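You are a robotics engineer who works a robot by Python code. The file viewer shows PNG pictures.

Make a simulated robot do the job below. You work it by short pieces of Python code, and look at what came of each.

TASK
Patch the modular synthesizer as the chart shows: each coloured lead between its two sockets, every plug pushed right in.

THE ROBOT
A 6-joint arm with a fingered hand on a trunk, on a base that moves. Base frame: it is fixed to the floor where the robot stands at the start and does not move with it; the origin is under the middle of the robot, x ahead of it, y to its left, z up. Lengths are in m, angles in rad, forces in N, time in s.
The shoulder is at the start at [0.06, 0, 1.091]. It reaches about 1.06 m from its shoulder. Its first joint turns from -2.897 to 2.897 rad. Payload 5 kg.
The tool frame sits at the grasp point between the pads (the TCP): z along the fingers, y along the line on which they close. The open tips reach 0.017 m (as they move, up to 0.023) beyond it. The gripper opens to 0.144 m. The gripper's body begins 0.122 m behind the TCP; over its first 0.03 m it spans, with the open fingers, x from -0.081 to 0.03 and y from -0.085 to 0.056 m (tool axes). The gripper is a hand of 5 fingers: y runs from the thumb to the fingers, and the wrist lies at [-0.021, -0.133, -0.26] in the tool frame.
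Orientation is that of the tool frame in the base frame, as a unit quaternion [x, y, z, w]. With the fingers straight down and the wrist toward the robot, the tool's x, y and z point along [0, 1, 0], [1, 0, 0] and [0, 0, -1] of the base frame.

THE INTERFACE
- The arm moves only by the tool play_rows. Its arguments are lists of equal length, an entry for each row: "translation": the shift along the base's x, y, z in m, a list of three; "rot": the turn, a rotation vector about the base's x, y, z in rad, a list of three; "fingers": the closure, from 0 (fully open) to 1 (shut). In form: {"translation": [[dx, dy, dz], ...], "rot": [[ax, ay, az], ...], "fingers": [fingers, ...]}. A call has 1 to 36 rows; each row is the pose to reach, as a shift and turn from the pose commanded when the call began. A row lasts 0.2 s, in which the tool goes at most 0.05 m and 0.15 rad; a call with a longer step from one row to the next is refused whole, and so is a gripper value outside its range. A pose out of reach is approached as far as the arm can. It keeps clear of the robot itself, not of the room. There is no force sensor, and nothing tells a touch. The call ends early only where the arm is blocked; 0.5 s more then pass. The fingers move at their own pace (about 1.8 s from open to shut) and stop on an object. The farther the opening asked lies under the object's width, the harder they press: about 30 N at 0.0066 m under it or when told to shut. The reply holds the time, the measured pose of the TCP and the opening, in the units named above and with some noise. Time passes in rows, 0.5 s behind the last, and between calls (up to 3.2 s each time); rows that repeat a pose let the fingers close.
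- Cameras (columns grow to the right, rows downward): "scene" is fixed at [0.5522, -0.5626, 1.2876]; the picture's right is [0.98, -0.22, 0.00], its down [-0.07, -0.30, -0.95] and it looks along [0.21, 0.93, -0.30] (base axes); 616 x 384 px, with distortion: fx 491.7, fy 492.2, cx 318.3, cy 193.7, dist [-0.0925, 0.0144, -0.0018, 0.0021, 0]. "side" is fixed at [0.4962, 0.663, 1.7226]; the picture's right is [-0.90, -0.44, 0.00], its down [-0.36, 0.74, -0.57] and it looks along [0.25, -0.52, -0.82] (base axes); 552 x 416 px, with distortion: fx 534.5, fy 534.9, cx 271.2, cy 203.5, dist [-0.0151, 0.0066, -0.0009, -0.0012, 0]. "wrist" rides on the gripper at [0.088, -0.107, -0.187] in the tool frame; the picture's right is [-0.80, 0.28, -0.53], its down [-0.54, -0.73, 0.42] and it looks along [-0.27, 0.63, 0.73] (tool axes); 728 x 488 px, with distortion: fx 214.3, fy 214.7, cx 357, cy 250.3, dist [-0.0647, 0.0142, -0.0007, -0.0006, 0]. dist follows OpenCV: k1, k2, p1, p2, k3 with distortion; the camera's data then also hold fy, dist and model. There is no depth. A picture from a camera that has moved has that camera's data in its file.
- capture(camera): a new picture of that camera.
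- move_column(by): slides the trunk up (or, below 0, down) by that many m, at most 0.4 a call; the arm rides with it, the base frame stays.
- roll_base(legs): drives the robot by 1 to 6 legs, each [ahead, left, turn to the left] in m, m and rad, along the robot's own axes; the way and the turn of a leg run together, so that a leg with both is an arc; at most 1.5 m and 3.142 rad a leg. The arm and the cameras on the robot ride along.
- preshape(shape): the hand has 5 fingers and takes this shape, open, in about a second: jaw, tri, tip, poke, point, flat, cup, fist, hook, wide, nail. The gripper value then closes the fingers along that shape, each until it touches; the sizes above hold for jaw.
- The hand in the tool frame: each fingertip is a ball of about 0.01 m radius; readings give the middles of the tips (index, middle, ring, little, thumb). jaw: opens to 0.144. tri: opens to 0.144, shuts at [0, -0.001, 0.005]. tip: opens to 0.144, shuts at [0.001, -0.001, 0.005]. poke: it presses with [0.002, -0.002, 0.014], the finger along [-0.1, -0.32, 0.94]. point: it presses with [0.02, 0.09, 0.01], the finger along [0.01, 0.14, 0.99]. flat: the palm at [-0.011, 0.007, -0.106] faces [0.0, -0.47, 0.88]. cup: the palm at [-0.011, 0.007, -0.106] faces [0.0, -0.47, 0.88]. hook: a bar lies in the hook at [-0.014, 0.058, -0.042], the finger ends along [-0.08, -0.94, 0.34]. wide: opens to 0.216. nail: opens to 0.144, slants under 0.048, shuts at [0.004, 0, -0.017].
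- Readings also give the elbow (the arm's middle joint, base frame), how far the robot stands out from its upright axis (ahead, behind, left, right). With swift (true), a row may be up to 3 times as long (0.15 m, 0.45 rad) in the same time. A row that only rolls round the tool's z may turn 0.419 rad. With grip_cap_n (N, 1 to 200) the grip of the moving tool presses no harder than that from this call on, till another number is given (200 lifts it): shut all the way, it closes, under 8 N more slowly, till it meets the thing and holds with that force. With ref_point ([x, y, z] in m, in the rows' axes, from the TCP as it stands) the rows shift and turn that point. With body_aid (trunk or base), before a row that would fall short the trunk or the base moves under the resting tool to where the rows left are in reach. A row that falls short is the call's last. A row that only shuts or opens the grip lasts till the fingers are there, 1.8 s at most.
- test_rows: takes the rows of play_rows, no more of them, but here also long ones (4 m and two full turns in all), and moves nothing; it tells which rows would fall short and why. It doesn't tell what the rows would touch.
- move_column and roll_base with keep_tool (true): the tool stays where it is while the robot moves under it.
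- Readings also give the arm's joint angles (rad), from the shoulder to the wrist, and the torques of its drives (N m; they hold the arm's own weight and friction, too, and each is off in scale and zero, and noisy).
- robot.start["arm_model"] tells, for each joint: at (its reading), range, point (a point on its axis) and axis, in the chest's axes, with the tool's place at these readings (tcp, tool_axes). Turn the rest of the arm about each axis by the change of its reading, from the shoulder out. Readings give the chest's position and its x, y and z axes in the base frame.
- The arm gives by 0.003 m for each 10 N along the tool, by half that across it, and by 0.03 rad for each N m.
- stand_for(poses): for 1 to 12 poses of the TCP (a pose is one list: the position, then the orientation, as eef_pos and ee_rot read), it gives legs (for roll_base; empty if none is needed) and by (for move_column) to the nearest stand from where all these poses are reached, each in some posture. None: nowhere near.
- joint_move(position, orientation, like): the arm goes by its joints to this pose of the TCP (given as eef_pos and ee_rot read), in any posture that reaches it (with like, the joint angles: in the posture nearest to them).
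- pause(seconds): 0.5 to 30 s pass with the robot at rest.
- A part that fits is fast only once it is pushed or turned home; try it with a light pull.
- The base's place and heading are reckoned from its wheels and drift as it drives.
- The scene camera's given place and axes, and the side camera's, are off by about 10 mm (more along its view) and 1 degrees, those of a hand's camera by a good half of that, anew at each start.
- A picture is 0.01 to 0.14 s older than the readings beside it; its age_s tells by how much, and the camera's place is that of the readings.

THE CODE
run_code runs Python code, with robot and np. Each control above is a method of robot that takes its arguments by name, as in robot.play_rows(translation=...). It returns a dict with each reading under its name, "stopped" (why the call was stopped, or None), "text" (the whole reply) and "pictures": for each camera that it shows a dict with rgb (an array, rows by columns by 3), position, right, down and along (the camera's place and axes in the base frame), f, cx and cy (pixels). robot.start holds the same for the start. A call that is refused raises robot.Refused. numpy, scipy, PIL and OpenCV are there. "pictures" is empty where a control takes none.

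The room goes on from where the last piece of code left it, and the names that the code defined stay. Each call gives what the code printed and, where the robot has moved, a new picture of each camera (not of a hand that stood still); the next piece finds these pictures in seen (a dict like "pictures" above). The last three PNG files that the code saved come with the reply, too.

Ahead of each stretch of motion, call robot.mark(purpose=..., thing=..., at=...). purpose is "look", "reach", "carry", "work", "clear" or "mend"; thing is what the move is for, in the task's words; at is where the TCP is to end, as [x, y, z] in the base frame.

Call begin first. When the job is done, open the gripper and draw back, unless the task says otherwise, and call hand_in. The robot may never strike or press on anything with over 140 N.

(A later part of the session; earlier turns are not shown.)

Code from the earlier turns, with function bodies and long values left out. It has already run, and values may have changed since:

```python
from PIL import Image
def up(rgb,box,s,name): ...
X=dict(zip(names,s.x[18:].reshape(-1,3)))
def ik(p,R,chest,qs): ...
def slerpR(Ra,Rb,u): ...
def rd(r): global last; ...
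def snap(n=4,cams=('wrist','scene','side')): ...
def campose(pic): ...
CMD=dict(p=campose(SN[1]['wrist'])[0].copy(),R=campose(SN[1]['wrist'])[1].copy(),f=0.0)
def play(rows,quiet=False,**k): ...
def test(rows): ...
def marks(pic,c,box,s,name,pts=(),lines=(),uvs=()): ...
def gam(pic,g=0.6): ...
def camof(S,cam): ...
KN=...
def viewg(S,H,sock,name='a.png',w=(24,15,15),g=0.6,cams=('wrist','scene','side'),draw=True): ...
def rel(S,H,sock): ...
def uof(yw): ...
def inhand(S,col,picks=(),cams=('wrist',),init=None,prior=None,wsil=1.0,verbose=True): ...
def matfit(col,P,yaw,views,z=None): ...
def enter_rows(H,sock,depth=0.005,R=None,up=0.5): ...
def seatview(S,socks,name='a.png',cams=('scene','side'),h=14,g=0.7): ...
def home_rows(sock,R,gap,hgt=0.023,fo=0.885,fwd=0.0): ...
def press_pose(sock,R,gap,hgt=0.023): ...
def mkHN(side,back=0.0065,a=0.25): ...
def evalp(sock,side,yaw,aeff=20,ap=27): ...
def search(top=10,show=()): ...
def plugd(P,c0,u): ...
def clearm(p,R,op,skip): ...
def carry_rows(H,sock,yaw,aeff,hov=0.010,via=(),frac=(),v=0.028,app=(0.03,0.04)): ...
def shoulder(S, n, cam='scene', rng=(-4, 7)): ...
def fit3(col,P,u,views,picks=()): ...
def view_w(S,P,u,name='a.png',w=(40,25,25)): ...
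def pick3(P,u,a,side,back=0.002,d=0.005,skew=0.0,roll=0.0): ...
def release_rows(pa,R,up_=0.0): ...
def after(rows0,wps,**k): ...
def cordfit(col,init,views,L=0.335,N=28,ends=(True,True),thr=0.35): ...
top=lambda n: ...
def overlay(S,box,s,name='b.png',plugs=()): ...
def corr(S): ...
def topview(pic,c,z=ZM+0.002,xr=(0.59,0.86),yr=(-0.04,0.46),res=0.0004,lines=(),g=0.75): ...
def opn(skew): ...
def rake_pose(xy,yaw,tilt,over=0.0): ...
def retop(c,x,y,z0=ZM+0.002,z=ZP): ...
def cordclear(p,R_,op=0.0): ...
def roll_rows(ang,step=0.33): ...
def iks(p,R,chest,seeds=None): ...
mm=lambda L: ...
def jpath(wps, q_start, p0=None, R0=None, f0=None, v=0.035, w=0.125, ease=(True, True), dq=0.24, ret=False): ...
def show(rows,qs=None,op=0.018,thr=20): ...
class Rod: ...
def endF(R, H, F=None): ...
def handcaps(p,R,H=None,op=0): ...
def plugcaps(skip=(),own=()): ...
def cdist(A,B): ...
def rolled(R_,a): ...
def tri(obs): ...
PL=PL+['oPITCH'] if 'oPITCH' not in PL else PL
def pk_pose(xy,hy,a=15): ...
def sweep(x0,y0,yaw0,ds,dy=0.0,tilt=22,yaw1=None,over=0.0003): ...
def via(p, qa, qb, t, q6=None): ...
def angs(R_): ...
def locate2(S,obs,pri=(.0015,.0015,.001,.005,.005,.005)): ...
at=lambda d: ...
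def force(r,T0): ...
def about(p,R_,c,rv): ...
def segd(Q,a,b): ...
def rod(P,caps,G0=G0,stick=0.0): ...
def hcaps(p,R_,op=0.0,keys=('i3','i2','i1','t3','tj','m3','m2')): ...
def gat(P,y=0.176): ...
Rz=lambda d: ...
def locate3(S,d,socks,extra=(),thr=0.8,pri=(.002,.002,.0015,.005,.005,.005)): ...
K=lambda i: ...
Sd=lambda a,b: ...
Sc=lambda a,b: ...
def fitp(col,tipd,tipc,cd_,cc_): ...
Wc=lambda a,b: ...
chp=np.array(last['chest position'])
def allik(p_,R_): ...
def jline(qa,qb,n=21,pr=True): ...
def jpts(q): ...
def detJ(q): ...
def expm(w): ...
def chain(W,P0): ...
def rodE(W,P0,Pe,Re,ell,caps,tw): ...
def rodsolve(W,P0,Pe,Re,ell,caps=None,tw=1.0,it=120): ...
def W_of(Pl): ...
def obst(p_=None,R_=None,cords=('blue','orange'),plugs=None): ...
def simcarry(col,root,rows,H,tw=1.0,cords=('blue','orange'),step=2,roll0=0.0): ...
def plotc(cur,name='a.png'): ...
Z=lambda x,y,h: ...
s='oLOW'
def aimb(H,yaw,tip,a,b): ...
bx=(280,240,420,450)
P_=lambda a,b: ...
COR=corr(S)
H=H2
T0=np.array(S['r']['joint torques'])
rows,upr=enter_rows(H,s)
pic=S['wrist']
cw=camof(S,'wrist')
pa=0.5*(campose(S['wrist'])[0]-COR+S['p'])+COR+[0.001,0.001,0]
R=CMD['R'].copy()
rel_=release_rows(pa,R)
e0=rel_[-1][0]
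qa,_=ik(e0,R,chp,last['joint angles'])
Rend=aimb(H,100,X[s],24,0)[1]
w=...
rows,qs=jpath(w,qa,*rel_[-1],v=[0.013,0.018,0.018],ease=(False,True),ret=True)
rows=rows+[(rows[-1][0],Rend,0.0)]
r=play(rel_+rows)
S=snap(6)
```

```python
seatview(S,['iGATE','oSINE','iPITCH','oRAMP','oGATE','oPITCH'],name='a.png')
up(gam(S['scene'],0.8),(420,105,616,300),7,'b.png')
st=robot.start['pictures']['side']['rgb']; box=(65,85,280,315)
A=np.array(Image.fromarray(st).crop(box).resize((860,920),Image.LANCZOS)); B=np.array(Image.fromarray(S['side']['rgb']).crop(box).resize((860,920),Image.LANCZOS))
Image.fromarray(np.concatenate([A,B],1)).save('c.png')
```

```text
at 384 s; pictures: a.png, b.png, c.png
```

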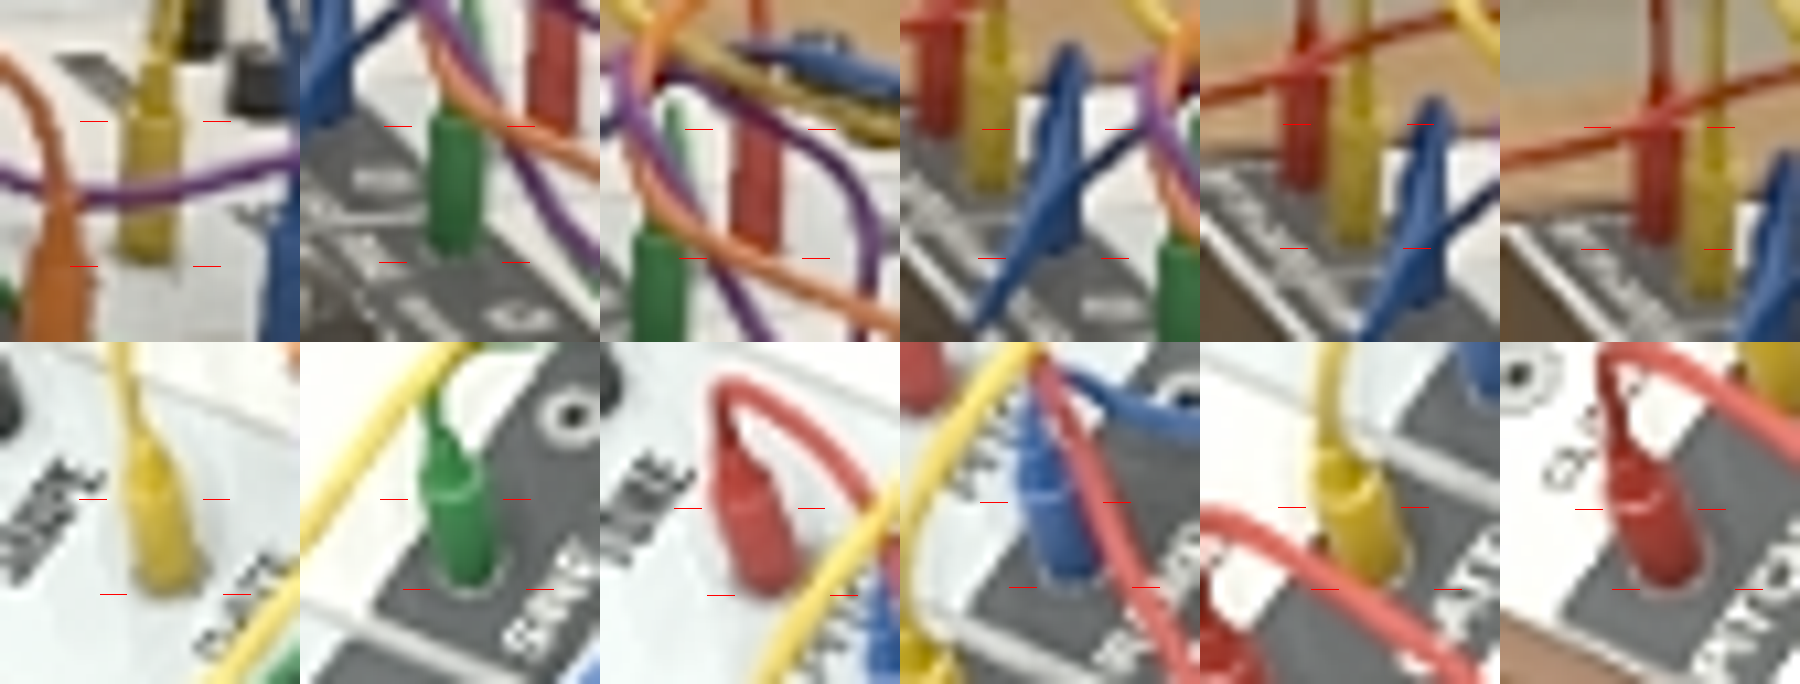

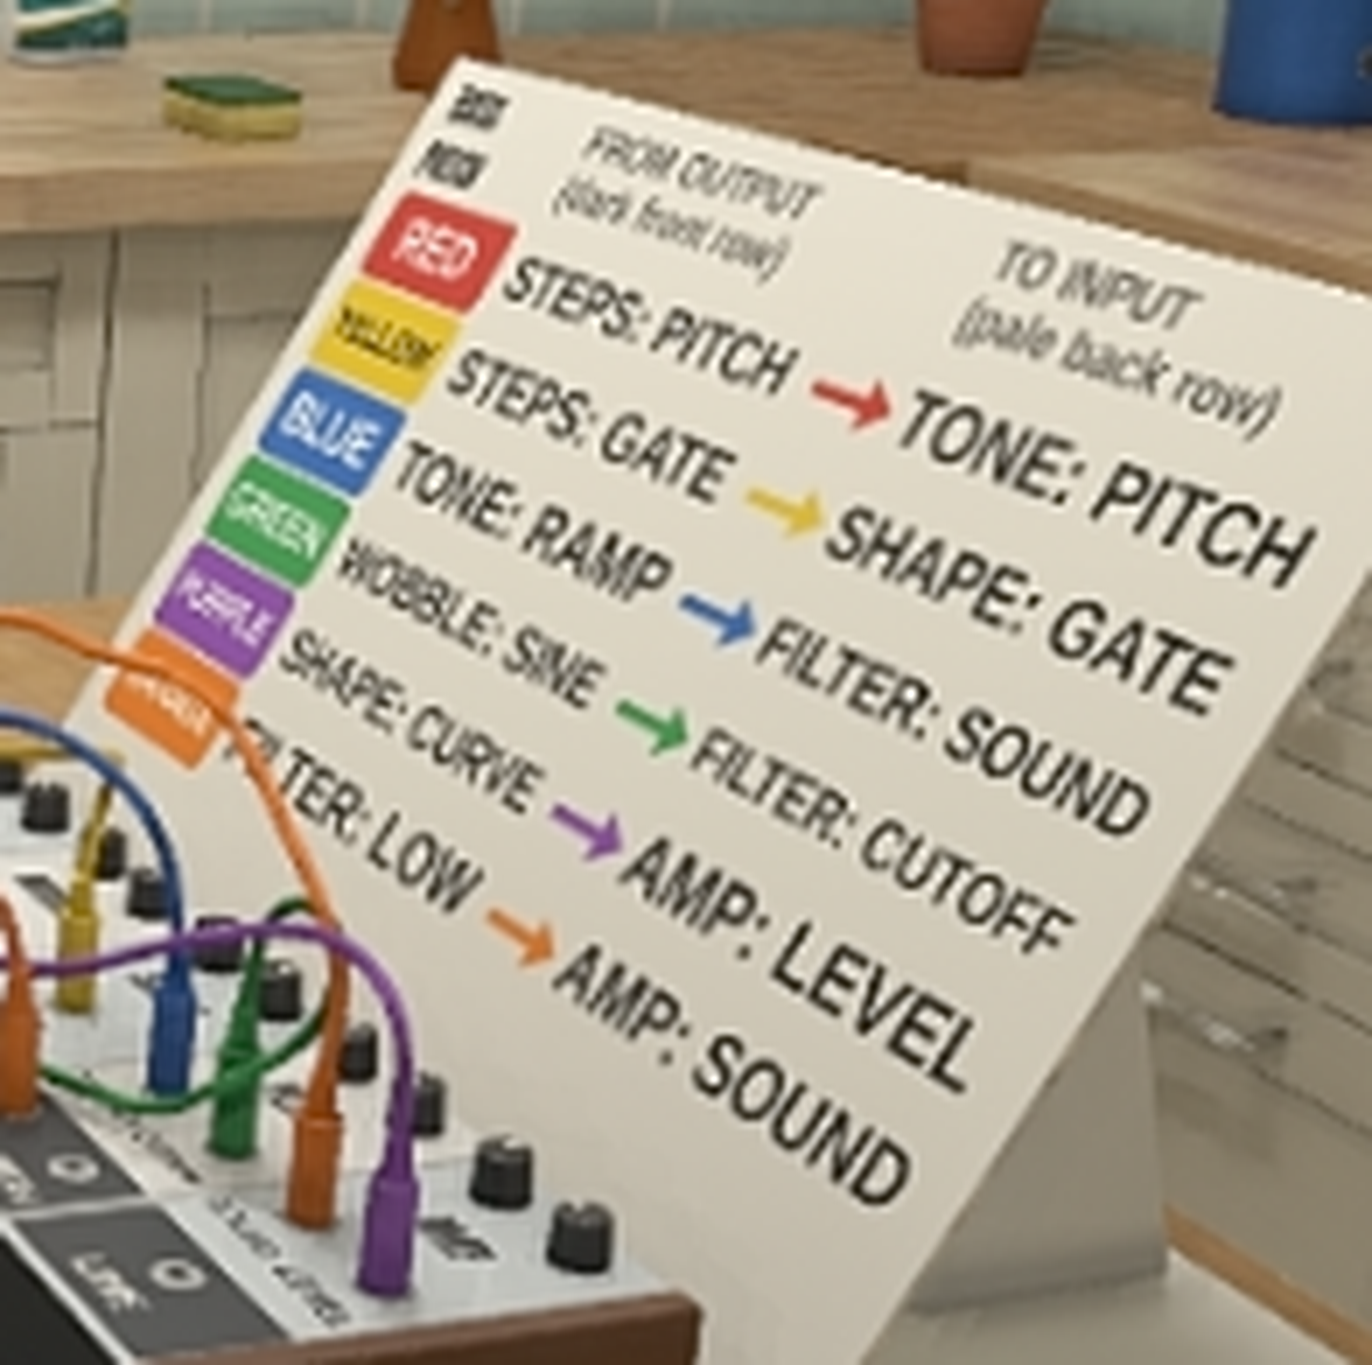

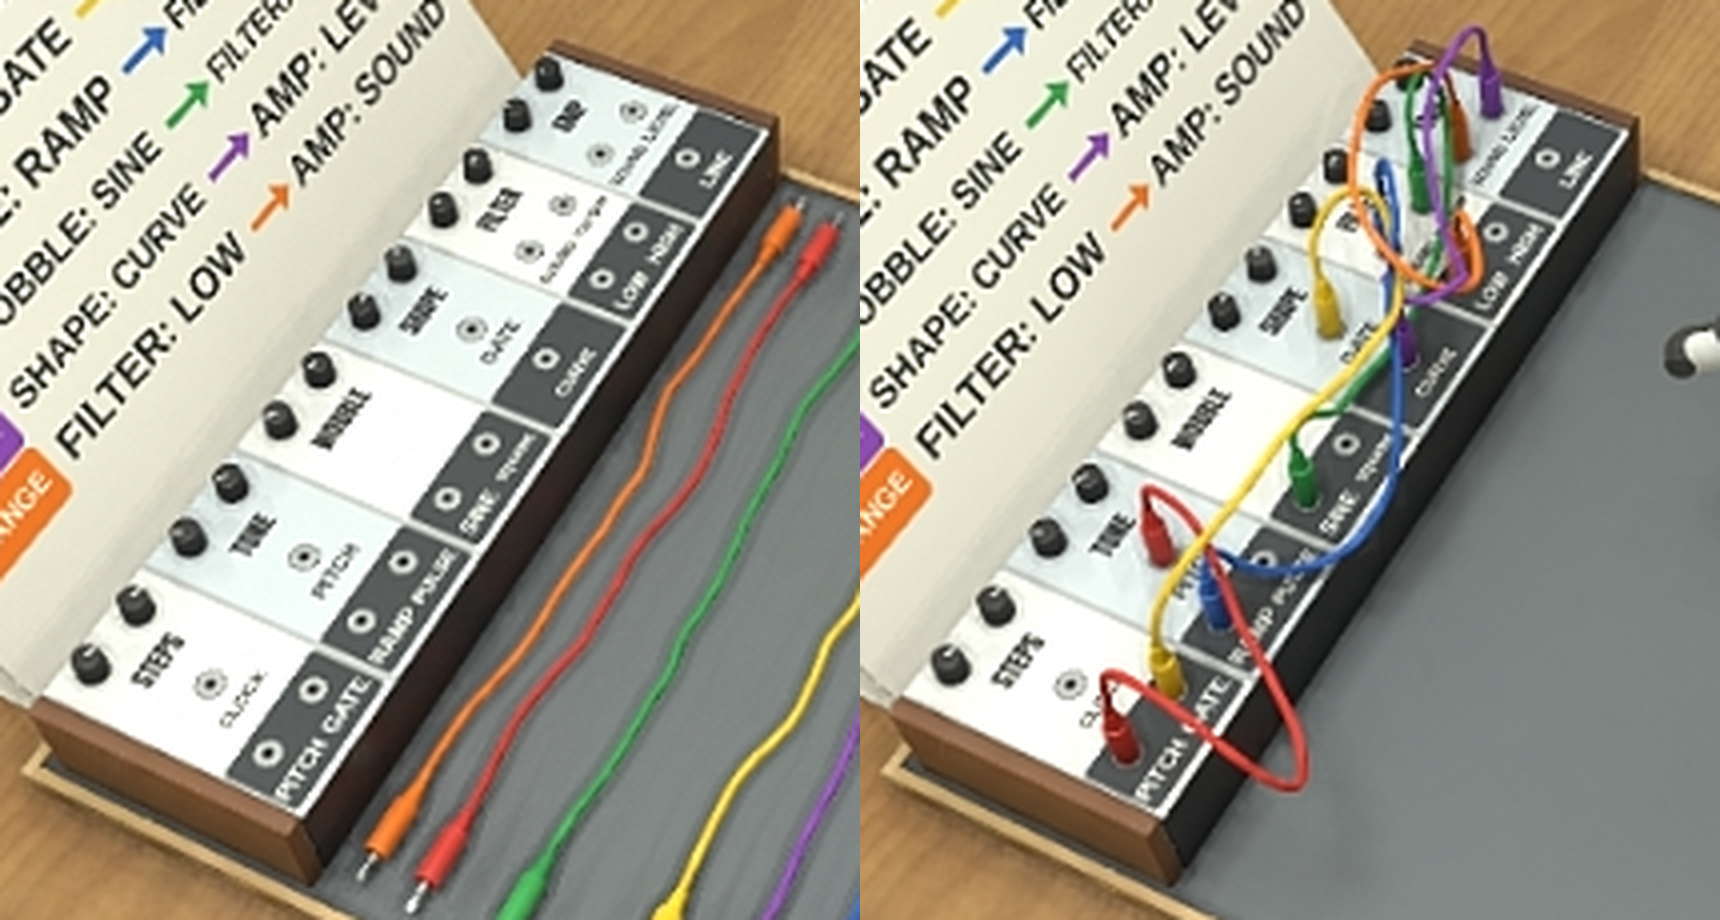

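Request:
hand_in()

```text
Handed in.
```

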